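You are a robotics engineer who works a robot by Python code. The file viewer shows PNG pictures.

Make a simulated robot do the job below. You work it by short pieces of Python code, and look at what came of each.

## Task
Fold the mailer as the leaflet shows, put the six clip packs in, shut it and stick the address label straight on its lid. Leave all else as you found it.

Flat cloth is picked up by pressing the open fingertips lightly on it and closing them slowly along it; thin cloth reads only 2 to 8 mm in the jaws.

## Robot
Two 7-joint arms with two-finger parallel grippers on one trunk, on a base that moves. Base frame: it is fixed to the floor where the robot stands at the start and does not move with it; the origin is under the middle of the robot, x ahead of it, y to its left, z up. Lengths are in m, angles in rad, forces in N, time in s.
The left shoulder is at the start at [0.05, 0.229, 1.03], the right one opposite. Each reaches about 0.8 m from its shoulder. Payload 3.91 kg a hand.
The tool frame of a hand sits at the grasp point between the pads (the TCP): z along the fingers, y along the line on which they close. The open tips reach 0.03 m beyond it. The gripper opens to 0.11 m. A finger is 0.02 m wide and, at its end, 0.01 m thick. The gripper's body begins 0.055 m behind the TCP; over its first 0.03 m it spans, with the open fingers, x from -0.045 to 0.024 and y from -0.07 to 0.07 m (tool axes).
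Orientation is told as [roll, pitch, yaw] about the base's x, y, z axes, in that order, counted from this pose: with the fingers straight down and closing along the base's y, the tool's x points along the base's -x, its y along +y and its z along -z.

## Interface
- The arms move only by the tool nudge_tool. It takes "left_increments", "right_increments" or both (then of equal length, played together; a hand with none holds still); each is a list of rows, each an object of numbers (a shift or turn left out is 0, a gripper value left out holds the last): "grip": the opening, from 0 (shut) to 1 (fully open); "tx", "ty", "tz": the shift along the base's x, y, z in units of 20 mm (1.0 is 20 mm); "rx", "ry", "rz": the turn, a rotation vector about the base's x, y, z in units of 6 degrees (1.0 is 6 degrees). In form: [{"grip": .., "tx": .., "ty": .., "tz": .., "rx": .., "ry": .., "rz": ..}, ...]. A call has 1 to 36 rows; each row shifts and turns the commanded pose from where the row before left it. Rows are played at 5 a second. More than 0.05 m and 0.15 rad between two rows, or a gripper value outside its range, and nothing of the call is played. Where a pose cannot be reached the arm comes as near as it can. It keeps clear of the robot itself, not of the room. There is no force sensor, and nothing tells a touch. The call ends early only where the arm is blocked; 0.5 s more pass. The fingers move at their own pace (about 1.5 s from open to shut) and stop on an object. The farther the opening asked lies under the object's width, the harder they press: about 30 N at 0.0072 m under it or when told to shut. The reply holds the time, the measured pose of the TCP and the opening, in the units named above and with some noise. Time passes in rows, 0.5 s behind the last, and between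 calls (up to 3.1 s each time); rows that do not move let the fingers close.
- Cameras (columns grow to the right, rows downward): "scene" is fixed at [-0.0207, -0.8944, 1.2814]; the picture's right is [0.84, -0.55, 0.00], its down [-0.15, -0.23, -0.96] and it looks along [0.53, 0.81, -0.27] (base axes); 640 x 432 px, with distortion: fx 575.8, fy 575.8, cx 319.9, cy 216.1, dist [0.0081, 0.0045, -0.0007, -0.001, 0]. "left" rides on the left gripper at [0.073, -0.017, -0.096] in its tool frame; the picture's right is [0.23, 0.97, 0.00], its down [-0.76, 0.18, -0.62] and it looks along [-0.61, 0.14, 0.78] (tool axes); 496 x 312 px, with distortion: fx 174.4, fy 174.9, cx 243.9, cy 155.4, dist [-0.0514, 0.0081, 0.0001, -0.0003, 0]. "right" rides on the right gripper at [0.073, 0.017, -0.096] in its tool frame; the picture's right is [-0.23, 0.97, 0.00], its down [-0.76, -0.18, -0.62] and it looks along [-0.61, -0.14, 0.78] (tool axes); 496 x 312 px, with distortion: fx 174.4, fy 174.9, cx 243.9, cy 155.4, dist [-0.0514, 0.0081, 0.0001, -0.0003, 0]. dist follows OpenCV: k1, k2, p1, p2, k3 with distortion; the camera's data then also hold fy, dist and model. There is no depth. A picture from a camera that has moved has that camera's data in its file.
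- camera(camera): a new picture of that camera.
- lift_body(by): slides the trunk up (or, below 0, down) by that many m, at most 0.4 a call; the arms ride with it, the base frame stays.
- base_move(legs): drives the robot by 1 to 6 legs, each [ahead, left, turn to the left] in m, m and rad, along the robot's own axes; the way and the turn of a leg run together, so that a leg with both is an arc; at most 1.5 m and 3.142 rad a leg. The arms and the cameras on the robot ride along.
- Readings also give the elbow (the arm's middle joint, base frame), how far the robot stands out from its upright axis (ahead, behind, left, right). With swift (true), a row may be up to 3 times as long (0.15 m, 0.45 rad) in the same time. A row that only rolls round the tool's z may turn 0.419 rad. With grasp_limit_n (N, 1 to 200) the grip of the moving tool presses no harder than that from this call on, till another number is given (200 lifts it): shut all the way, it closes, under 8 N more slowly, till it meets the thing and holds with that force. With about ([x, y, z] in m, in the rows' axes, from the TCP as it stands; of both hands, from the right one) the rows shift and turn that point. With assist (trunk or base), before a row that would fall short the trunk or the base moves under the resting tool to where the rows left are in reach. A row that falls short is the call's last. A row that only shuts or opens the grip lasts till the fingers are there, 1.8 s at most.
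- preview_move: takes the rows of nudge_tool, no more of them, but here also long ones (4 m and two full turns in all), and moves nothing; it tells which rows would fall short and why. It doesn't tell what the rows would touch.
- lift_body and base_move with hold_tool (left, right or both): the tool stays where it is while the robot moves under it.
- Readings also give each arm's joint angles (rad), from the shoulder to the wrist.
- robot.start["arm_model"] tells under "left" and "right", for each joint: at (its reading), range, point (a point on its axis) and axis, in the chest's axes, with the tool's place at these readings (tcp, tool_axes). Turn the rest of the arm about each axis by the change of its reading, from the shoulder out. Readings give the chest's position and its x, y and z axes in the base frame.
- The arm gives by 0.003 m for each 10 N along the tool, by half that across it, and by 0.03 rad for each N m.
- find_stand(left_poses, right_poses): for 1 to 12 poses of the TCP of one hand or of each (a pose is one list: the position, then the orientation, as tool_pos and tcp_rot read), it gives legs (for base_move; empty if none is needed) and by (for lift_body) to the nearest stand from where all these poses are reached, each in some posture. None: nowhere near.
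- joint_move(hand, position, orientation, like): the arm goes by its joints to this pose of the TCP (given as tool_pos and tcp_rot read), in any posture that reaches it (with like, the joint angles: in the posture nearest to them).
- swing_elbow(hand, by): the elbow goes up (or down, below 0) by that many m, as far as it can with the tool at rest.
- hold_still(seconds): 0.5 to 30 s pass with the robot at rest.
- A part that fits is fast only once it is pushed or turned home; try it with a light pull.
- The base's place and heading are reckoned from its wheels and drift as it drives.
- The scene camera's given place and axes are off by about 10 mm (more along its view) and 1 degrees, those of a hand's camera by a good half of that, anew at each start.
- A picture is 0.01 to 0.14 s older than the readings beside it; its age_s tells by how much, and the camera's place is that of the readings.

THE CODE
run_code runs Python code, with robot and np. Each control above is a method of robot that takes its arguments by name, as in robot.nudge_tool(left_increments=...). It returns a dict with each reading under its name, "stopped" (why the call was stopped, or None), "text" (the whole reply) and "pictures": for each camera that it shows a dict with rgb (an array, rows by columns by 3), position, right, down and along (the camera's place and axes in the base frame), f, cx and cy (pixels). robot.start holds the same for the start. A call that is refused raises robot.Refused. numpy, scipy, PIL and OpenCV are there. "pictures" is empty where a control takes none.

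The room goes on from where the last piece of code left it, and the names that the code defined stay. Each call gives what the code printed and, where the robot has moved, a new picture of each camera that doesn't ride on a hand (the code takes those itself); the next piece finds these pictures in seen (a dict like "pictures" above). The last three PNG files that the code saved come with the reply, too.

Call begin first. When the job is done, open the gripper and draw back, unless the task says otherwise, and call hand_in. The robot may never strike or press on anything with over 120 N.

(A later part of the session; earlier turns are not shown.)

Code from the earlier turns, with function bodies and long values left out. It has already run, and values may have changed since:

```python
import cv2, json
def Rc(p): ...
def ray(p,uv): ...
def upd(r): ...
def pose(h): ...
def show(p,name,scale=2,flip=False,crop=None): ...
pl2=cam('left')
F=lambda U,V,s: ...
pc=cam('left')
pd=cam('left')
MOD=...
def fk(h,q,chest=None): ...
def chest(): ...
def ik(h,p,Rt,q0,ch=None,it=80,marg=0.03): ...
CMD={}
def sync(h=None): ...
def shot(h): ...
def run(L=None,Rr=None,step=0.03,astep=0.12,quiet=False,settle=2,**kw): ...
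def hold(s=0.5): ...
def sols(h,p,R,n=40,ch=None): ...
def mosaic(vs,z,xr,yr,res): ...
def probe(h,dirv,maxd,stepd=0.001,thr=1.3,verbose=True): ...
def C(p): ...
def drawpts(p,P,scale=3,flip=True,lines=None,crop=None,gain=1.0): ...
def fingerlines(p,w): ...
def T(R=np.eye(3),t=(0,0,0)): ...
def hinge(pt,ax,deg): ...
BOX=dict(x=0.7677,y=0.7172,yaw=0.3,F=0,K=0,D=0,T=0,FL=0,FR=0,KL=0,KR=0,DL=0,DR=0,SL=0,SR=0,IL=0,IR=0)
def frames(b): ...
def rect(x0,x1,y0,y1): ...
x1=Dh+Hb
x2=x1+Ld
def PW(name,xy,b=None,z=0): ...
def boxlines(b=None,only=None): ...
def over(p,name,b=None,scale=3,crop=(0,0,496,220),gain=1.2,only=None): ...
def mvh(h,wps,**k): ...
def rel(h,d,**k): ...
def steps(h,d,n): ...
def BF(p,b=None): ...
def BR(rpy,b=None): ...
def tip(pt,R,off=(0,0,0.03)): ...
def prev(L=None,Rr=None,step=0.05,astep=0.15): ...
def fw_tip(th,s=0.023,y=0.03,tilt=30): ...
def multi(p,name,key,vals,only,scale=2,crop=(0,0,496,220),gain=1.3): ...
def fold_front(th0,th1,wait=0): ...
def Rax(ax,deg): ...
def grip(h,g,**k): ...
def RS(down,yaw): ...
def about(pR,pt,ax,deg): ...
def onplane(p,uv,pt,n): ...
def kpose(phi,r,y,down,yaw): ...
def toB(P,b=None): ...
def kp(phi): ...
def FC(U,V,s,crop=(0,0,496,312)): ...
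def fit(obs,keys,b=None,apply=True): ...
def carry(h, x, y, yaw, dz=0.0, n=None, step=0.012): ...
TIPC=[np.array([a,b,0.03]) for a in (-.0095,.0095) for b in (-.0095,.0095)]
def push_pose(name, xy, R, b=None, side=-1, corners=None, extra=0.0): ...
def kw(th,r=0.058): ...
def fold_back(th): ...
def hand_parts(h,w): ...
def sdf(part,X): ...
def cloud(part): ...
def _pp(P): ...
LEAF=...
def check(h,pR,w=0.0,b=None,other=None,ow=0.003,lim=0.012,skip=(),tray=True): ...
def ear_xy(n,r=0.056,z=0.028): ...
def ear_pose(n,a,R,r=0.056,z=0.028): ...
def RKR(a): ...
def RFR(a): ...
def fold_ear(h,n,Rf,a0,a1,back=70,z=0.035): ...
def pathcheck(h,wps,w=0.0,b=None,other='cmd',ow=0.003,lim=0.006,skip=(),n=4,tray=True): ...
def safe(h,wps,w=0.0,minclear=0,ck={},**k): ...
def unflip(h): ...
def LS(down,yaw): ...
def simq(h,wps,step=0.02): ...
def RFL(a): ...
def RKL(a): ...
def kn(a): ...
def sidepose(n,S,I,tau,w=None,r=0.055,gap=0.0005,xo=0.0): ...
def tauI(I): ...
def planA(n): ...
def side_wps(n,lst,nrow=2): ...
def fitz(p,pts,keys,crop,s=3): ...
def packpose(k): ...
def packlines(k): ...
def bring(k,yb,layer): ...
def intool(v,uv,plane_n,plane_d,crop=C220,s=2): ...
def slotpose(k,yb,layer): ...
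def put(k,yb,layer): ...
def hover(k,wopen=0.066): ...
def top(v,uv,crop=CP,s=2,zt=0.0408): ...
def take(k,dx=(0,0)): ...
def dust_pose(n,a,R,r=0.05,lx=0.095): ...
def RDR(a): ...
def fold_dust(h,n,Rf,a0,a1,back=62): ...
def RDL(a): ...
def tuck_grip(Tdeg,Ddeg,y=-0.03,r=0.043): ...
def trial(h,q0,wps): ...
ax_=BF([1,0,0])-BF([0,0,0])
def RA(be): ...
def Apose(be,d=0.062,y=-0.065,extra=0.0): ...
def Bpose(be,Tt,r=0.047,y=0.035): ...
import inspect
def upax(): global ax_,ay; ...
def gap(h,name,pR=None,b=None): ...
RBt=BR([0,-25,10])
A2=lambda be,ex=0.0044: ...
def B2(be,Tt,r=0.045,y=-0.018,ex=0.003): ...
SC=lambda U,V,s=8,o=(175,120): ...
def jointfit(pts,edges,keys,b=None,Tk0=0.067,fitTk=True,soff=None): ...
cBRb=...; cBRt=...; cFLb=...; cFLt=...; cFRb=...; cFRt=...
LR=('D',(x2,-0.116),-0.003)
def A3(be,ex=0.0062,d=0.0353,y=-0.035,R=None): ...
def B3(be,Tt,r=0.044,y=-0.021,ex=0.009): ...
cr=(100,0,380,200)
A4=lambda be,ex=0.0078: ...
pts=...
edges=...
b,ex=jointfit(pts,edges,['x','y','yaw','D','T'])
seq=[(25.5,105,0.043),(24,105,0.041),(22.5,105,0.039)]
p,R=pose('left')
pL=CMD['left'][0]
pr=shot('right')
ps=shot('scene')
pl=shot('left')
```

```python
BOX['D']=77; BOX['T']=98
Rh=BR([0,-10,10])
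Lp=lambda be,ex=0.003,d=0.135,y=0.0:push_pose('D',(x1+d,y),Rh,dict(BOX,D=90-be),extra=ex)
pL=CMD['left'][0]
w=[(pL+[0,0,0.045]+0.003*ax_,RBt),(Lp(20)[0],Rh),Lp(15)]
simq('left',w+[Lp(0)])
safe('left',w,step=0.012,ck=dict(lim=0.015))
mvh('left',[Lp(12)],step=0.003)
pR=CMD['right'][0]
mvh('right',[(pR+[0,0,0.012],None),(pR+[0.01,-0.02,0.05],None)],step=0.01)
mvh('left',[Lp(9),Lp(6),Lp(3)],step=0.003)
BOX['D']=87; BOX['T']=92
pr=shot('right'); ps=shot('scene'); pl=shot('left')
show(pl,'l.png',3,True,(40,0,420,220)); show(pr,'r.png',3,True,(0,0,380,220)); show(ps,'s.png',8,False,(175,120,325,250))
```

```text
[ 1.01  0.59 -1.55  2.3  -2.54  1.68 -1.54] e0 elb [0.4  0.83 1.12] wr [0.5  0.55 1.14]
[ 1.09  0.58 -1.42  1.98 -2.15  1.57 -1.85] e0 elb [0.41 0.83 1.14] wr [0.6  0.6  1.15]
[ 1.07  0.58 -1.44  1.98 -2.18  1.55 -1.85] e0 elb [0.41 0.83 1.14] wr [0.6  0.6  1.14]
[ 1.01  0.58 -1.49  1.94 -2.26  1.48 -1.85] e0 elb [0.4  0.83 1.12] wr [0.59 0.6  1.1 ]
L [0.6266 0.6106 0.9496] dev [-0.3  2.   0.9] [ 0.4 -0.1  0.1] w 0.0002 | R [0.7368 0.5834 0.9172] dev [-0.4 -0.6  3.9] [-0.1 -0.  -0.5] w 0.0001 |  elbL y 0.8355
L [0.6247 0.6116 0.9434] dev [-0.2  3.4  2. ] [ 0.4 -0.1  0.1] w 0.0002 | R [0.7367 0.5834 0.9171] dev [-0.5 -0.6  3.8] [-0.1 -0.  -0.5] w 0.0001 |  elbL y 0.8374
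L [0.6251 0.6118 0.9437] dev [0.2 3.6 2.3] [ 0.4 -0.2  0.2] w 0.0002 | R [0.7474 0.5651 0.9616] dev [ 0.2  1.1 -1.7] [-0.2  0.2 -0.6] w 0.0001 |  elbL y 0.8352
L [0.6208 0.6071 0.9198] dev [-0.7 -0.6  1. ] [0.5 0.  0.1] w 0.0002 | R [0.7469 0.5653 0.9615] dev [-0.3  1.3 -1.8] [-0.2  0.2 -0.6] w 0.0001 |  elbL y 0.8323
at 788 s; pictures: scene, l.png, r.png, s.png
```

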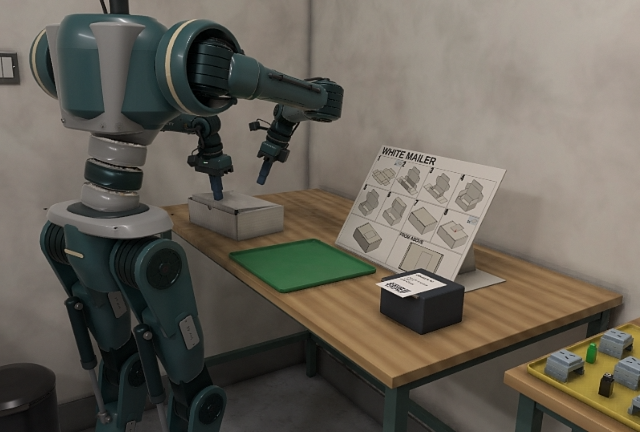

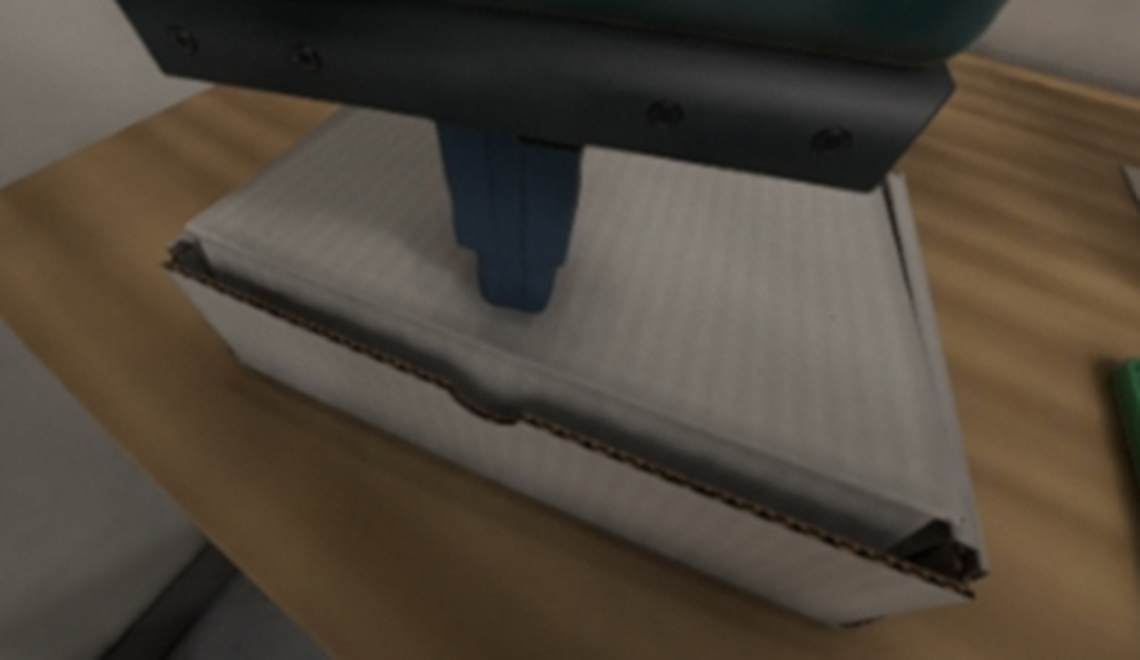

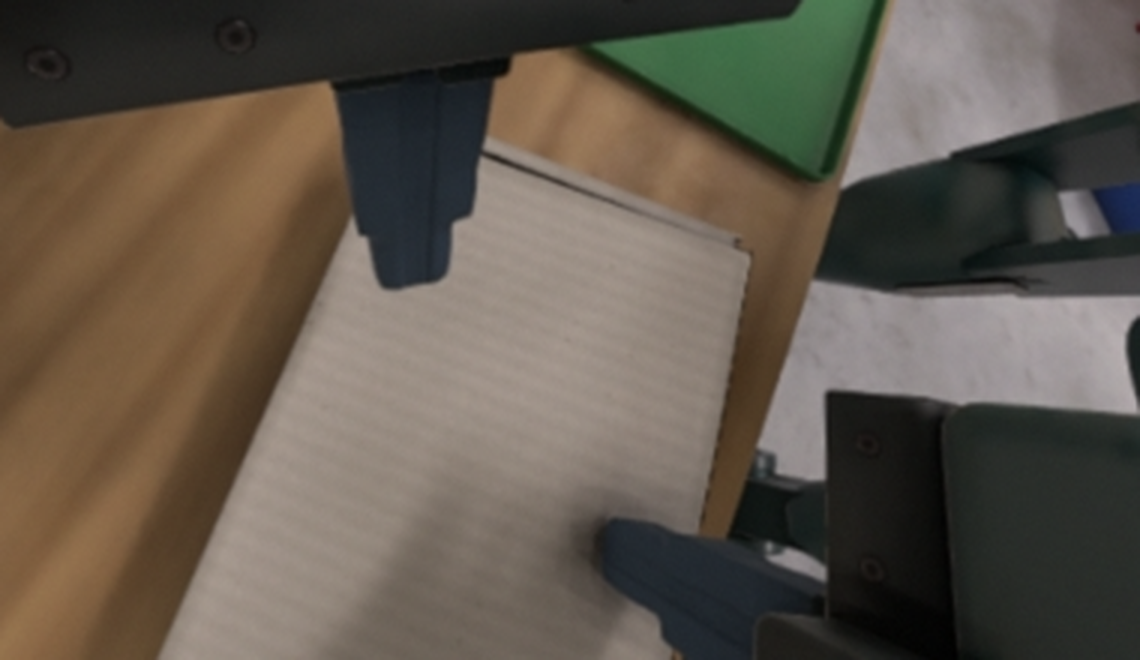

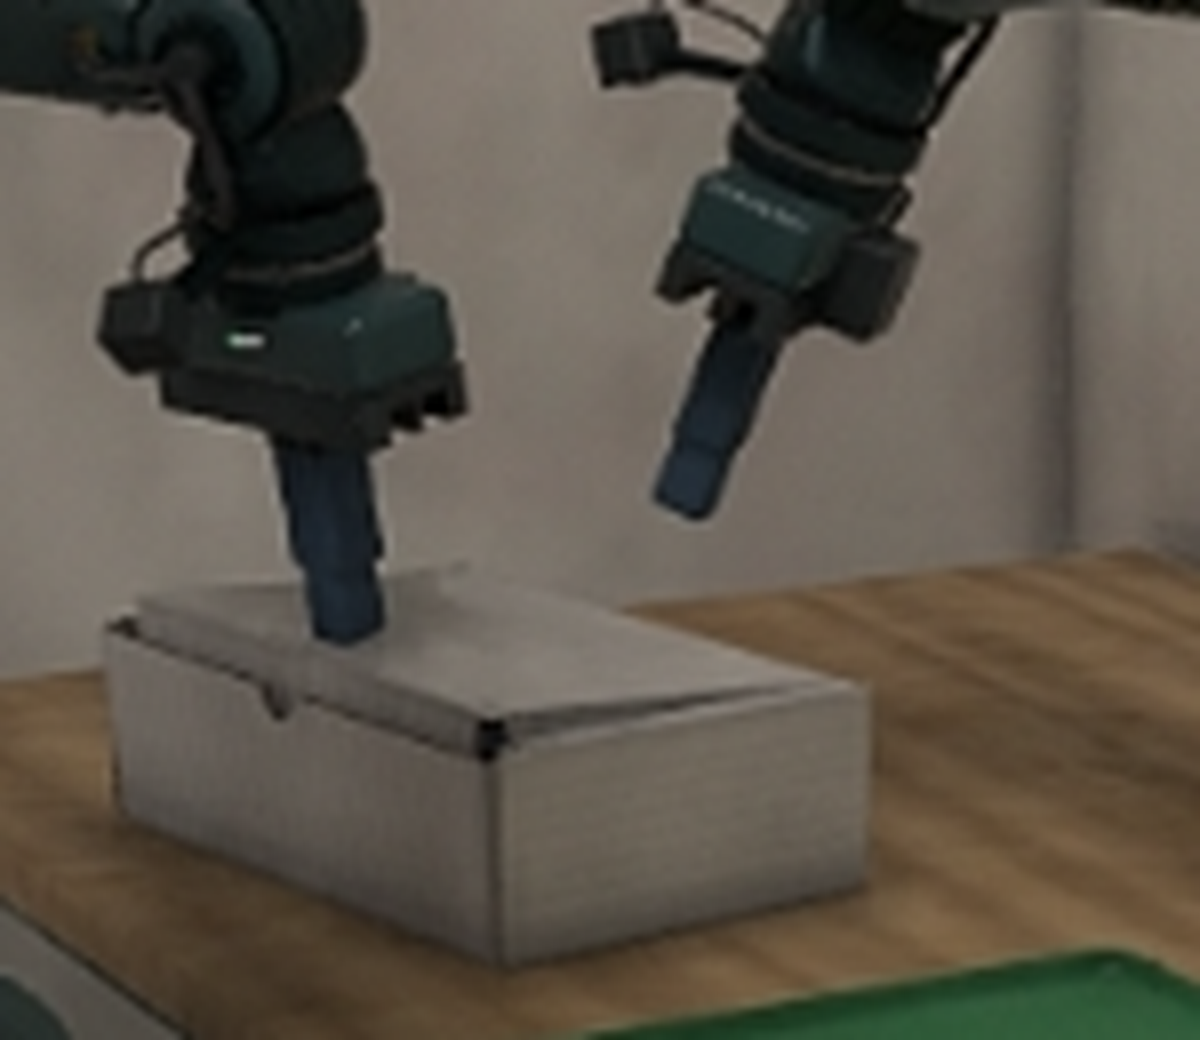

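```python
for i in range(6):
    mvh('left',[(CMD['left'][0]+[0,0,-0.003],None,dict(n=2))],quiet=True)
    d=pose('left')[0]-CMD['left'][0]; print(i,toB(pose('left')[0]+pose('left')[1]@[0,0,0.03]).round(4),(d*1000).round(1))
    if d[2]>0.004: break
BOX['D']=90; BOX['T']=90
pr=shot('right'); ps=shot('scene'); pl=shot('left')
show(pl,'l.png',3,True,(40,0,420,220)); show(pr,'r.png',3,True,(0,0,380,220)); show(ps,'s.png',8,False,(175,120,325,250))
```

```text
0 [-0.0551  0.0024  0.0851] [-0.6  2.2  1.8]
1 [-0.0543  0.0012  0.0815] [0.3 1.1 1.2]
2 [-0.0542  0.001   0.0775] [0.4 0.9 0.2]
3 [-0.0547  0.0022  0.075 ] [-0.2  1.9  0.7]
4 [-0.0544  0.0013  0.0735] [0.2 1.1 2.2]
5 [-0.0542  0.0007  0.0733] [0.5 0.5 5. ]
at 794 s; pictures: scene, l.png, r.png, s.png
```

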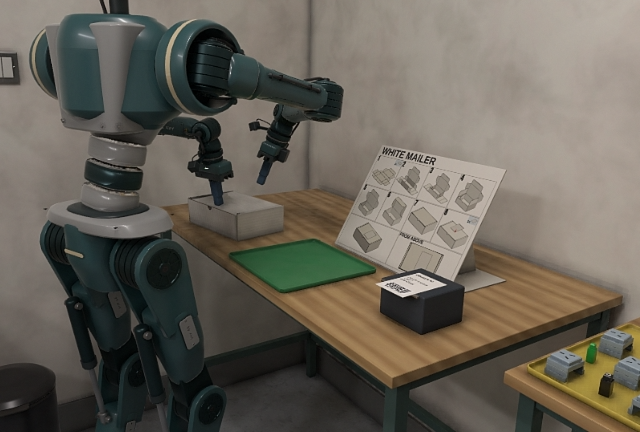

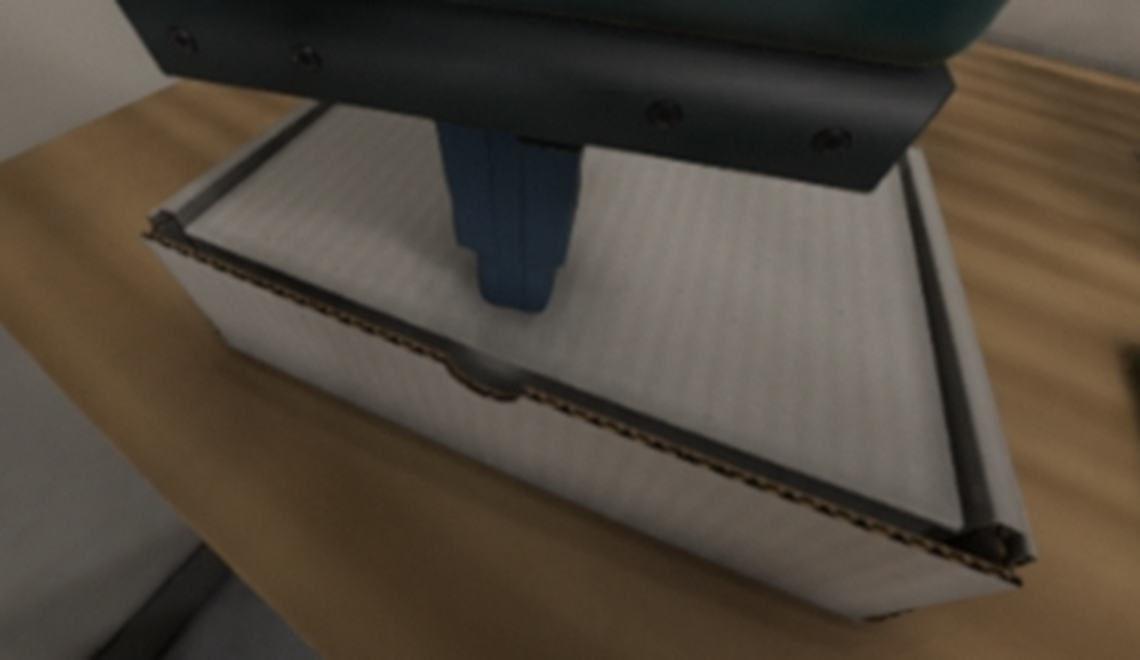

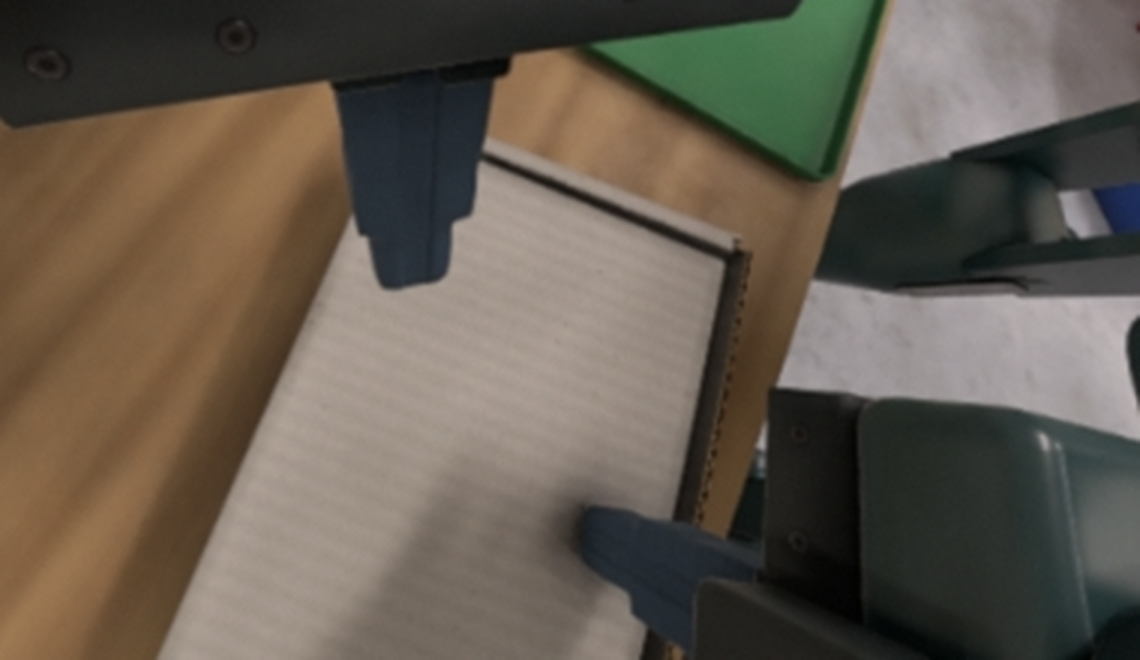

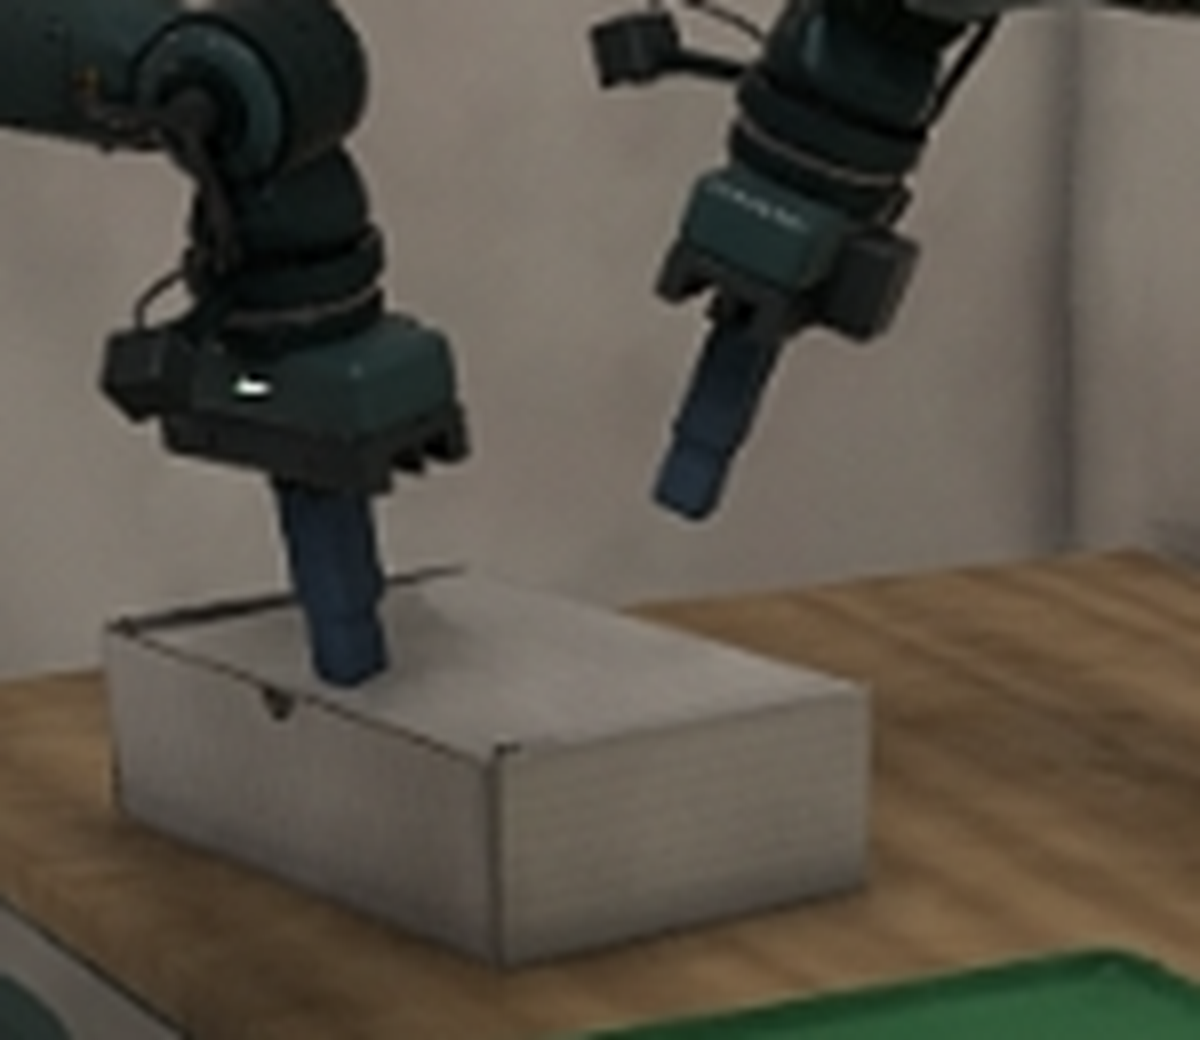

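```python
mvh('left',[(CMD['left'][0]+[0,0,0.025],None)],step=0.004)
hold(2)
pr=shot('right'); ps=shot('scene'); pl=shot('left')
show(pl,'l.png',3,True,(40,0,420,220)); show(pr,'r.png',3,True,(0,0,380,220)); show(ps,'s.png',8,False,(175,120,325,250))
```

```text
L [0.6209 0.6088 0.9268] dev [-0.6  1.1  1. ] [ 0.4 -0.2  0.2] w 0.0002 | R [0.7471 0.5654 0.9614] dev [-0.1  1.4 -1.9] [-0.2  0.2 -0.6] w 0.0001 |  elbL y 0.8328
at 798 s; pictures: scene, l.png, r.png, s.png
```

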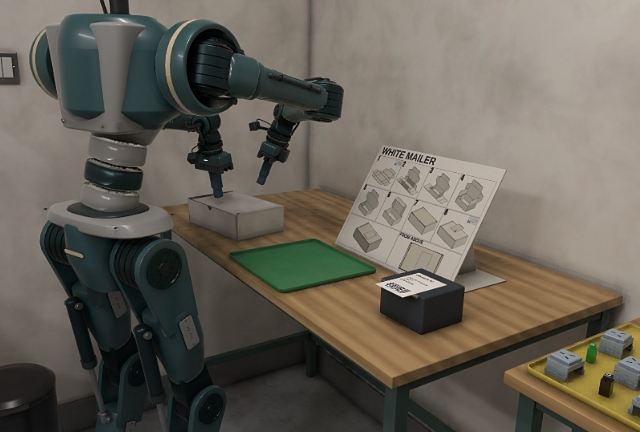

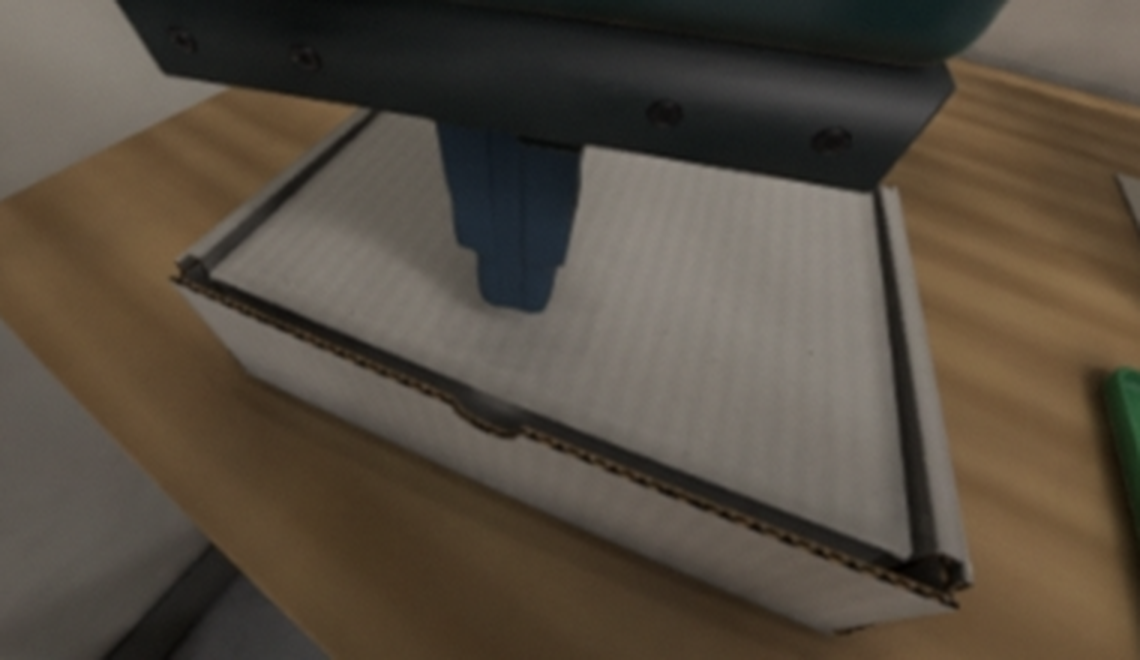

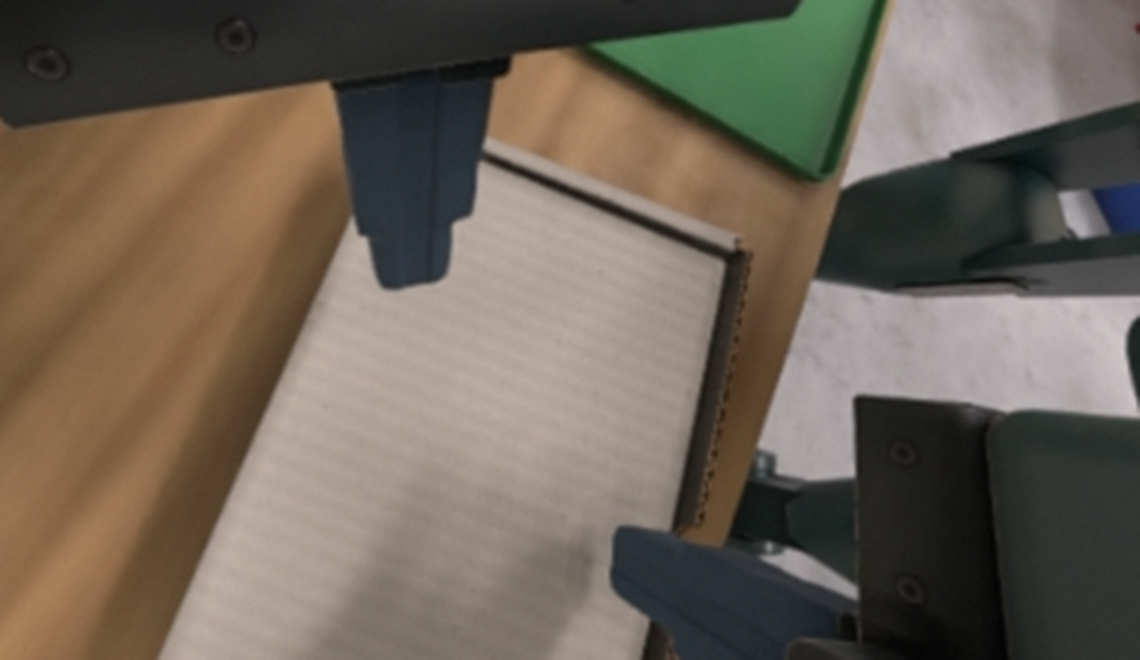

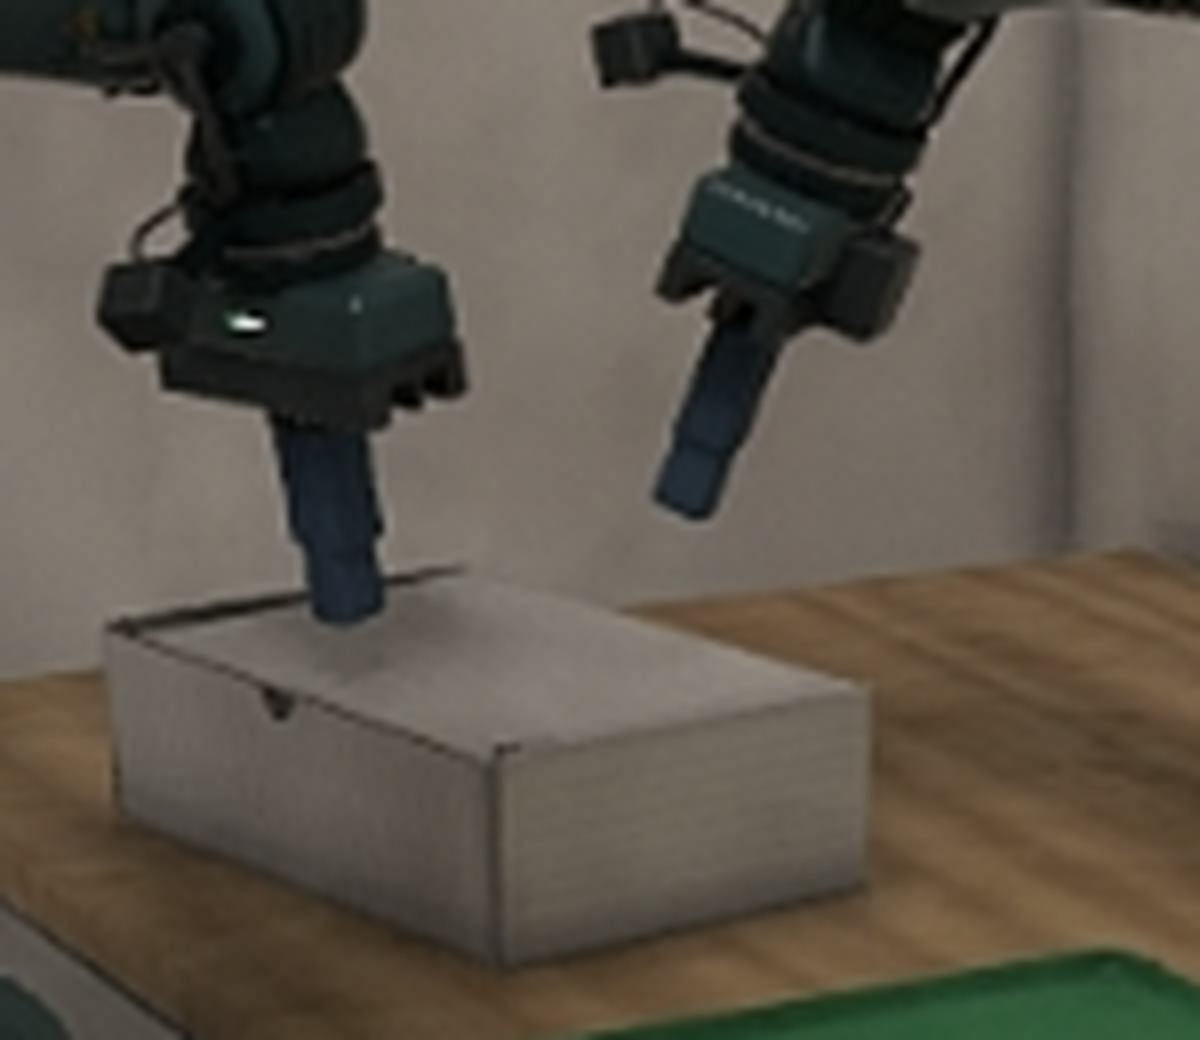

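```python
BOX['D']=91.5; BOX['T']=90
ps_shut=ps
for n,p in (('a',pc),('b',pd),('c',pl2)):
    show(p,n+'.png',3,True)
print(LEAF.min(0),LEAF.max(0))
```

```text
[ 0.835 -0.095  0.8  ] [1.007 0.325 1.08 ]
at 798 s; pictures: a.png, b.png, c.png
```

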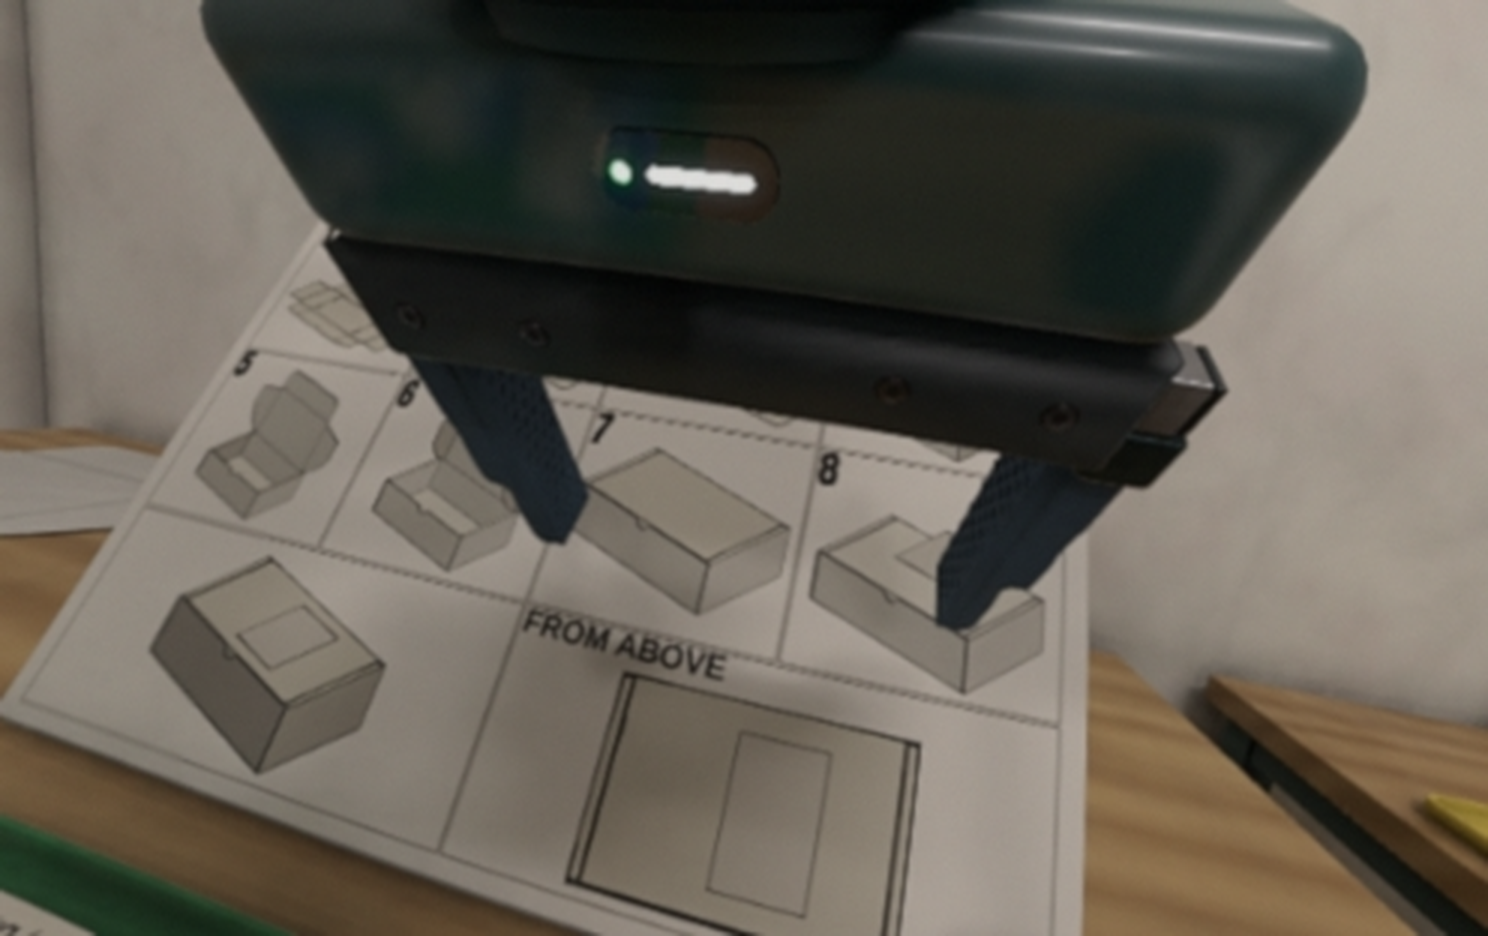

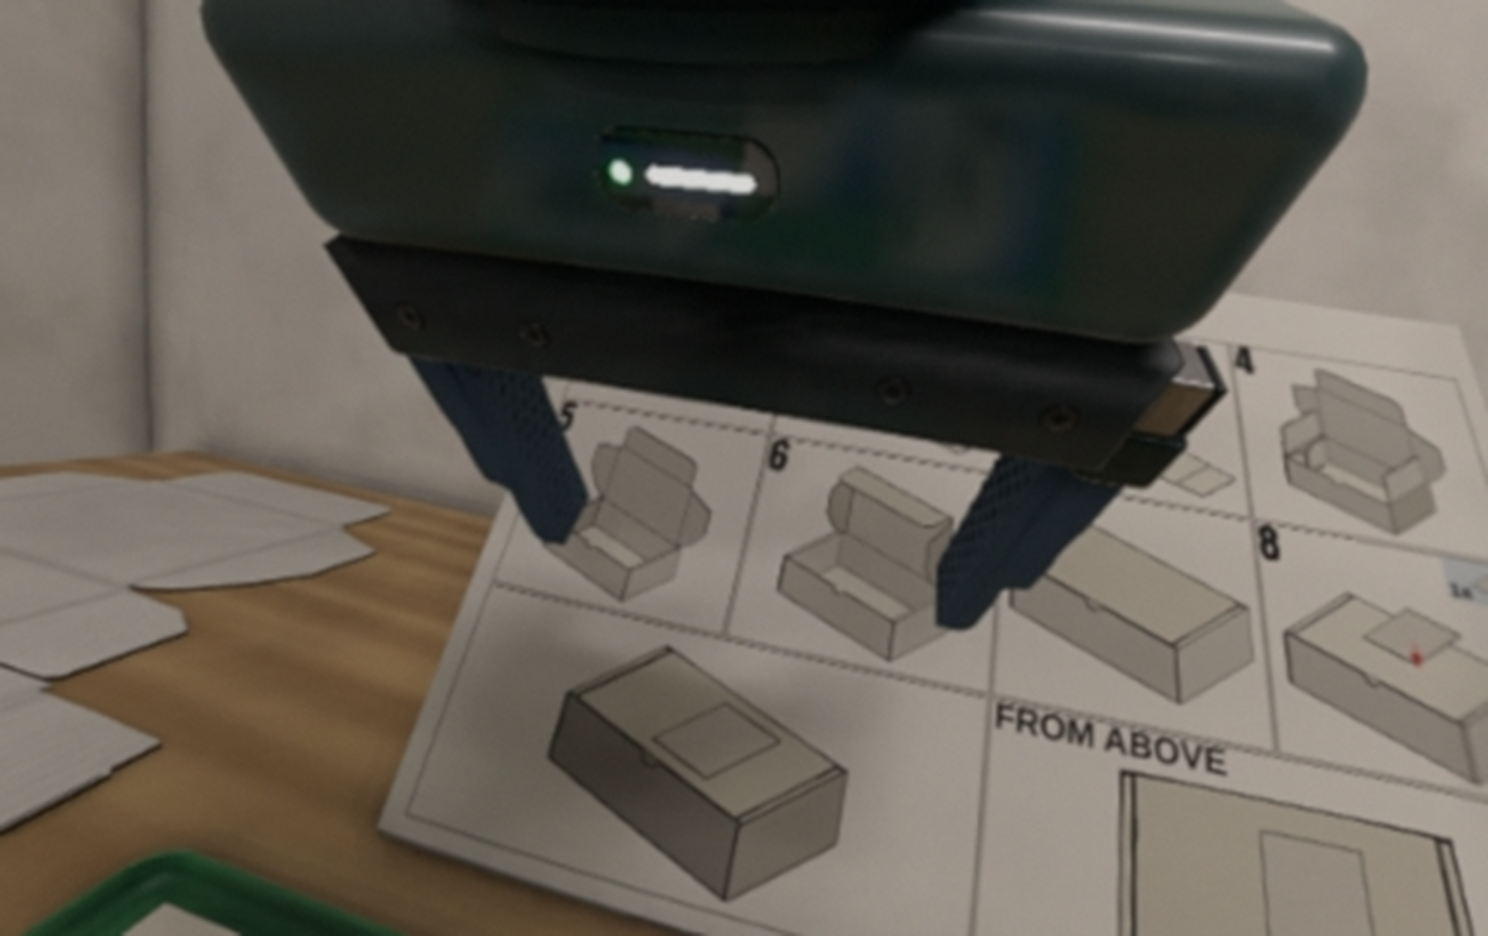

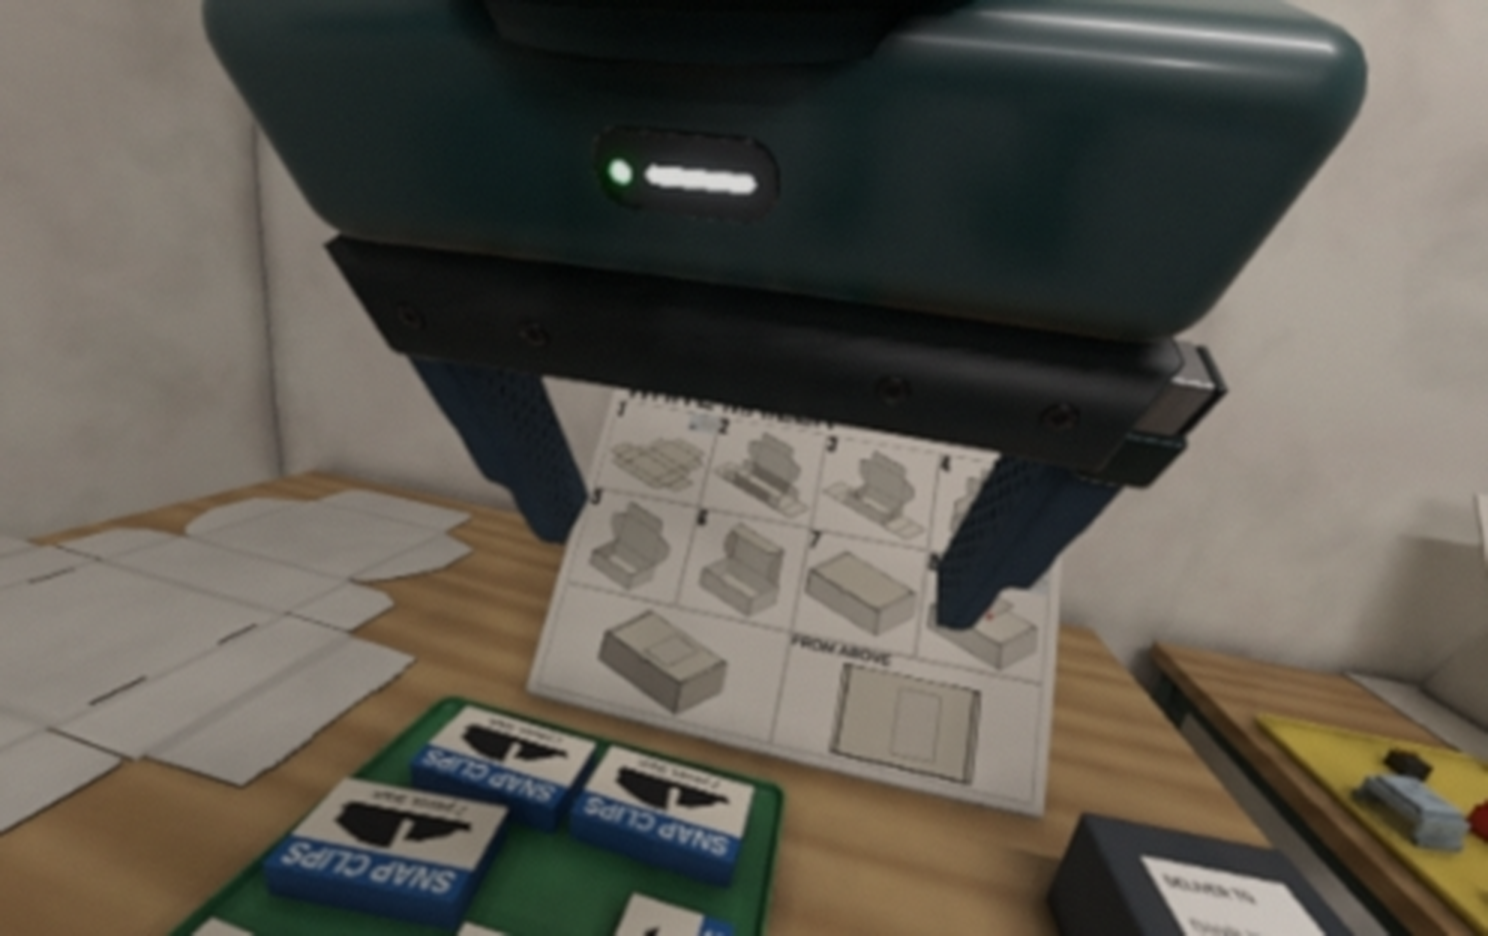

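```python
def und(p,uv):
    r=ray(p,uv); r=np.array(r[1] if isinstance(r,tuple) else r).reshape(-1)[:3]; c=Rc(p)@r; return c/c[2]
U=lambda u,v:und(pc,F(u,v,3))
TL,TR,BL=U(625,674),U(920,743),U(567,881)
BRc=np.cross(np.cross(BL,U(740,935)),np.cross(TR,U(899,935))); BRc/=BRc[2]
Wb,Db=0.258,0.163
Hm=cv2.getPerspectiveTransform(np.float32([TL[:2],TR[:2],BRc[:2],BL[:2]]),np.float32([[Db/2,Wb/2],[Db/2,-Wb/2],[-Db/2,-Wb/2],[-Db/2,Wb/2]]))
Lq=cv2.perspectiveTransform(np.float32([[U(*a)[:2] for a in ((740,731),(831,753),(803,917),(707,888))]]),Hm)[0]; print(Lq.round(4),Lq.mean(0))
w=[(BF([-0.05,0.03,0.22]),BR([0,-10,5]))]
simq('left',w); safe('left',w)
Rd=Rax('z',BOX['yaw'])@RS(70,30)
w=[(np.array([0.72,0.45,1.05]),None),(np.array([0.70,0.30,1.08]),None)]
simq('right',w)
```

```text
[[ 0.0589  0.018 ]
 [ 0.0588 -0.0592]
 [-0.0587 -0.0576]
 [-0.0578  0.0182]] [ 0.0003 -0.0202]
[ 1.21  0.69 -1.34  2.06 -1.98  1.62 -1.99] e0 elb [0.4  0.86 1.18] wr [0.59 0.63 1.21]
L [0.6295 0.6406 1.0216] dev [ 3.   0.8 -1.4] [-0.  -0.1  0.3] w 0.0002 | R [0.747  0.5654 0.9614] dev [-0.2  1.4 -1.9] [-0.2  0.2 -0.6] w 0.0001 |  elbL y 0.8555
[ 1.47  0.71 -1.57  1.82  1.77 -1.28  2.27] e0 elb [0.73 0.1  1.24] wr [0.77 0.4  1.23]
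[ 1.51  1.23 -1.53  2.14  1.87 -1.37  2.09] e0 elb [ 0.65 -0.04  1.26] wr [0.75 0.25 1.26]
at 799 s; pictures: scene
```

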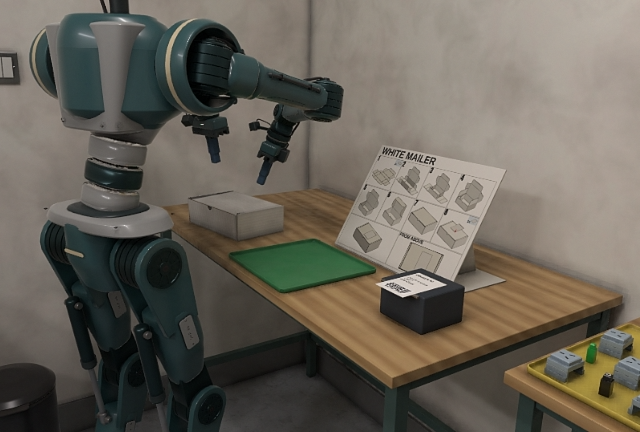

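```python
w=[(np.array([0.72,0.45,1.05]),None),(np.array([0.68,0.28,1.08]),None)]
safe('right',w)
r=unflip('right'); sync()
print(r['text'][-600:])
print({k:robot.start[k] for k in robot.start if 'stand' in k or 'out' in k or 'extent' in k})
```

```text
L [0.628  0.6402 1.0222] dev [ 1.5  0.4 -0.8] [ 0.1 -0.1  0.5] w 0.0002 | R [0.6799 0.2784 1.0811] dev [-0.1 -1.6  1.1] [-0.2  0.1 -0.7] w 0.0001 |  elbL y 0.8561
like [ 1.456   1.325  -1.478   2.236  -1.2806  1.381  -1.0456]
left [0.6279 0.6399 1.0224] [  0.1 -10.1  14.4] w 0.0002 q [1.192, 0.679, -1.333, 2.051, -1.997, 1.627, -1.986] elb [0.3983, 0.8561, 1.1779]
right [0.6801 0.2825 1.0796] [ -0.1  21.5 -46.3] w 0.0001 q [1.395, 1.311, -1.41, 2.236, -1.292, 1.395, -1.038] elb [0.6325, -0.0534, 1.2521]
t 806.3 stopped None base [0.2937, 0.3689, 0.402] chest [0.295, 0.3689, 1.2654]
6, 0.252]
left_width: 0.0002
left_joint angles: [1.192, 0.679, -1.333, 2.051, -1.997, 1.627, -1.986]
left_elbow: [0.3983, 0.8561, 1.1779]
right_tool_pos: [0.6801, 0.2825, 1.0796]
right_tcp_rot: [-0.001, 0.375, -0.808]
right_width: 0.0001
right_joint angles: [1.395, 1.311, -1.41, 2.236, -1.292, 1.395, -1.038]
right_elbow: [0.6325, -0.0534, 1.2521]
trunk travel left (down, up): [-0.482, 0.021]
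robot x, y, heading: [0.2937, 0.3689, 0.402]
stands out: [0.449, 0.295, 0.473, 0.587]
chest position: [0.295, 0.3689, 1.2654]
chest axes: [[0.9203, 0.3912, 0.0001], [-0.3912, 0.9203, 0.0], [0.0, 0.0, 1.0]]
{'stands out': [0.493, 0.295, 0.401, 0.506]}
at 806 s; pictures: scene
```

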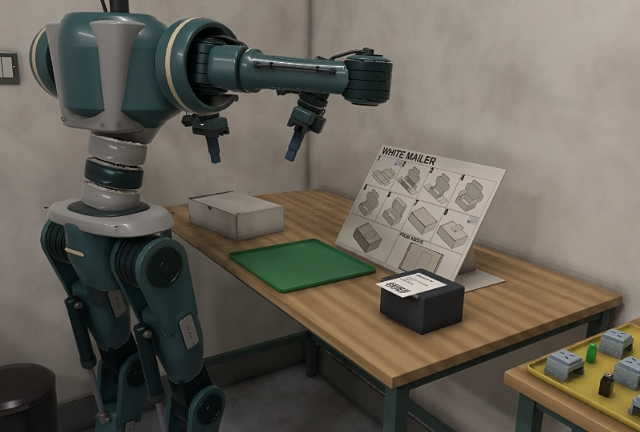

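```python
def base():
    return np.array(LAST['robot x, y, heading']) if 'LAST' in globals() else None
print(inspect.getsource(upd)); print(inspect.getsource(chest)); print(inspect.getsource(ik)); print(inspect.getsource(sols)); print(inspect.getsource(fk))
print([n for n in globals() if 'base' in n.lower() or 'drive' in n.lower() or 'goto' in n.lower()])
```

```text
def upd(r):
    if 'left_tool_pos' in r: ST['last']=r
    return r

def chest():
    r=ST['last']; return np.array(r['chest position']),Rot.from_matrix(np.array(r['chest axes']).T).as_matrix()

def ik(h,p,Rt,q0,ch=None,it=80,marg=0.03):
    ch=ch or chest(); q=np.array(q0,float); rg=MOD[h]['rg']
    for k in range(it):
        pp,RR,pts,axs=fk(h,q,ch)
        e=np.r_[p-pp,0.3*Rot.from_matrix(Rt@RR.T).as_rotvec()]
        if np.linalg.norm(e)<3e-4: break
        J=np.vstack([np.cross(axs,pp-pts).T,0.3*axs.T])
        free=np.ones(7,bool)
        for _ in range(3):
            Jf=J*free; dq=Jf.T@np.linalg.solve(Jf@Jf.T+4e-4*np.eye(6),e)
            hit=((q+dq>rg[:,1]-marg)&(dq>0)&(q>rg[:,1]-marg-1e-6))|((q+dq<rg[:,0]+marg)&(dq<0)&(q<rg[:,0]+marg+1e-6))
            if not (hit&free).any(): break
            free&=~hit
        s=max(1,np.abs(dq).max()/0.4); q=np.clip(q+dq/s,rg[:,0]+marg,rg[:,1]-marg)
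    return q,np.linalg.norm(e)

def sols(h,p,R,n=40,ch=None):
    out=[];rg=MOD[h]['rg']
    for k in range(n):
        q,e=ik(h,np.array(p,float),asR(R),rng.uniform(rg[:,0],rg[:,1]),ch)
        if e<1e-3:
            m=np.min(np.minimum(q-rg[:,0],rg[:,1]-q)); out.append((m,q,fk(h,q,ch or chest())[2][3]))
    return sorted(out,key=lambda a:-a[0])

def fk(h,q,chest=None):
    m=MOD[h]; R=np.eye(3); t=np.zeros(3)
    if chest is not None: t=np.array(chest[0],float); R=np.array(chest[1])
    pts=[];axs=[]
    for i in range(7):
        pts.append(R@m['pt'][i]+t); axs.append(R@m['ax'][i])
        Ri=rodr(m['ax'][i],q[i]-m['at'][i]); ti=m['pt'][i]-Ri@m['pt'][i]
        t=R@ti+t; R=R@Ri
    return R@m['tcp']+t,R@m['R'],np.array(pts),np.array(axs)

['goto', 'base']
at 806 s; pictures: none, as the robot has not moved
```

```python
print(MOD['right']['rg'].T,MOD['left']['rg'].T)
def RH(up,yaw=0,down=0):
    # fingers along +x, tool y up (up=1) or down (-1)
    R=np.array([[0,up,0],[0,0,up],[1,0,0]],float).T
    return Rax('z',yaw)@Rax('y',down)@R
print(np.linalg.det(RH(1)),np.linalg.det(RH(-1)))
def CH(x,y,hd,z): return (np.array([x,y,z]),Rax('z',hd))
for h,ch in (('right',CH(0.0,0.05,0,1.1)),('left',CH(0.0,-0.33,0,1.1))):
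    for up in (1,-1):
        s=sols(h,[0.63,-0.13,0.885],RH(up),25,ch); print('pick',h,up,[(round(m,2),q.round(1),e.round(2)) for m,q,e in s[:2]])
for h in ('right','left'):
  for ch in (CH(0.12,0.42,10,1.15),CH(0.05,0.35,15,1.12)):
    for up in (1,-1):
        s=sols(h,BF([-0.07,-0.02,0.10]),RH(up,BOX['yaw'],8),25,ch); print('place',h,ch[0],up,[(round(m,2),q.round(1),e.round(2)) for m,q,e in s[:2]])
```

```text
[[-1.1519 -0.4014 -2.5656  0.0349 -2.8623 -2.0071 -3.002 ]
 [ 2.9671  2.5656  2.5656  2.5133  2.8623  2.0071  3.002 ]] [[-1.1519 -0.4014 -2.5656  0.0349 -2.8623 -2.0071 -3.002 ]
 [ 2.9671  2.5656  2.5656  2.5133  2.8623  2.0071  3.002 ]]
1.0 1.0
pick right 1 [(np.float64(0.44), array([ 0.6,  0.5, -0.9,  1.6,  2.4,  0.8, -0.1]), array([ 0.21, -0.32,  0.88])), (np.float64(0.42), array([ 0.3,  0. , -0.2,  1.6, -0.4, -0.4,  2.1]), array([ 0.15, -0.18,  0.81]))]
pick right -1 [(np.float64(0.89), array([ 0.6,  0.5, -0.9,  1.6, -0.7, -0.8, -0.1]), array([ 0.21, -0.33,  0.88])), (np.float64(0.89), array([ 0.8,  0.7, -1.2,  1.6, -0.7, -0.9,  0.1]), array([ 0.24, -0.35,  0.93]))]
pick left 1 [(np.float64(0.88), array([ 0.6,  0.6, -0.8,  1.6, -0.7, -0.7, -0.1]), array([0.2 , 0.06, 0.88])), (np.float64(0.88), array([ 0.8,  0.7, -1.1,  1.6, -0.7, -0.8,  0.1]), array([0.23, 0.08, 0.92]))]
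pick left -1 [(np.float64(0.41), array([ 0.4,  0.4, -0.6,  1.6,  2.4,  0.6, -0.4]), array([0.18, 0.02, 0.84])), (np.float64(0.41), array([ 0.8,  0.7, -1.1,  1.6,  2.5,  0.8,  0.1]), array([0.23, 0.08, 0.92]))]
place right [0.12 0.42 1.15] 1 [(np.float64(0.33), array([ 0.5, -0.1, -1.1,  1.5,  2.2,  1.2, -0.3]), array([0.35, 0.27, 0.88])), (np.float64(0.29), array([ 0.4, -0.1, -1. ,  1.5,  2.2,  1.2, -0.3]), array([0.33, 0.28, 0.87]))]
place right [0.12 0.42 1.15] -1 [(np.float64(0.42), array([ 0.9,  0. , -1.5,  1.5, -0.6, -1.5,  0. ]), array([0.44, 0.26, 0.95])), (np.float64(0.37), array([ 1.2, -0. , -1.9,  1.5, -0.2, -1.6,  0.4]), array([0.49, 0.28, 1.04]))]
place right [0.05 0.35 1.12] 1 [(np.float64(0.1), array([ 1.1, -0.1, -1.5,  1.2,  2.8,  1.4,  0.1]), array([0.4 , 0.26, 0.97])), (np.float64(0.08), array([ 1.6, -0.3, -2.3,  1.2, -2.8,  1.4,  0.6]), array([0.42, 0.31, 1.11]))]
place right [0.05 0.35 1.12] -1 [(np.float64(0.3), array([ 1.1, -0.1, -1.6,  1.2, -0.3, -1.4,  0.1]), array([0.41, 0.26, 0.98])), (np.float64(0.27), array([ 0.9, -0.1, -1.3,  1.2, -0.6, -1.3, -0.1]), array([0.38, 0.26, 0.93]))]
place left [0.12 0.42 1.15] 1 [(np.float64(0.6), array([ 0.2,  0.3, -0.8,  1.9, -0.8, -0.9, -0.5]), array([0.2 , 0.74, 0.86])), (np.float64(0.6), array([ 0.7,  0.5, -1.3,  1.9, -0.6, -1.3, -0.1]), array([0.28, 0.82, 0.93]))]
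place left [0.12 0.42 1.15] -1 [(np.float64(0.49), array([ 0.3,  0.3, -0.9,  1.9,  2.4,  1. , -0.4]), array([0.21, 0.75, 0.87])), (np.float64(0.37), array([ 1.4,  0.4, -2.1,  1.9, -0.3, -1.6, -2.6]), array([0.39, 0.81, 1.08]))]
place left [0.05 0.35 1.12] 1 [(np.float64(0.82), array([ 0.8,  0.5, -1.2,  1.7, -0.5, -1. , -0.1]), array([0.21, 0.76, 0.93])), (np.float64(0.39), array([ 1.5,  0.4, -2.2,  1.7, -0.2, -1.2,  0.6]), array([0.29, 0.76, 1.1 ]))]
place left [0.05 0.35 1.12] -1 [(np.float64(0.36), array([ 1.5,  0.5, -2.1,  1.7, -0.2, -1.2, -2.6]), array([0.28, 0.77, 1.08])), (np.float64(0.3), array([ 0.6,  0.4, -0.9,  1.7, -0.5, -0.8,  2.7]), array([0.18, 0.72, 0.88]))]
at 806 s; pictures: none, as the robot has not moved
```

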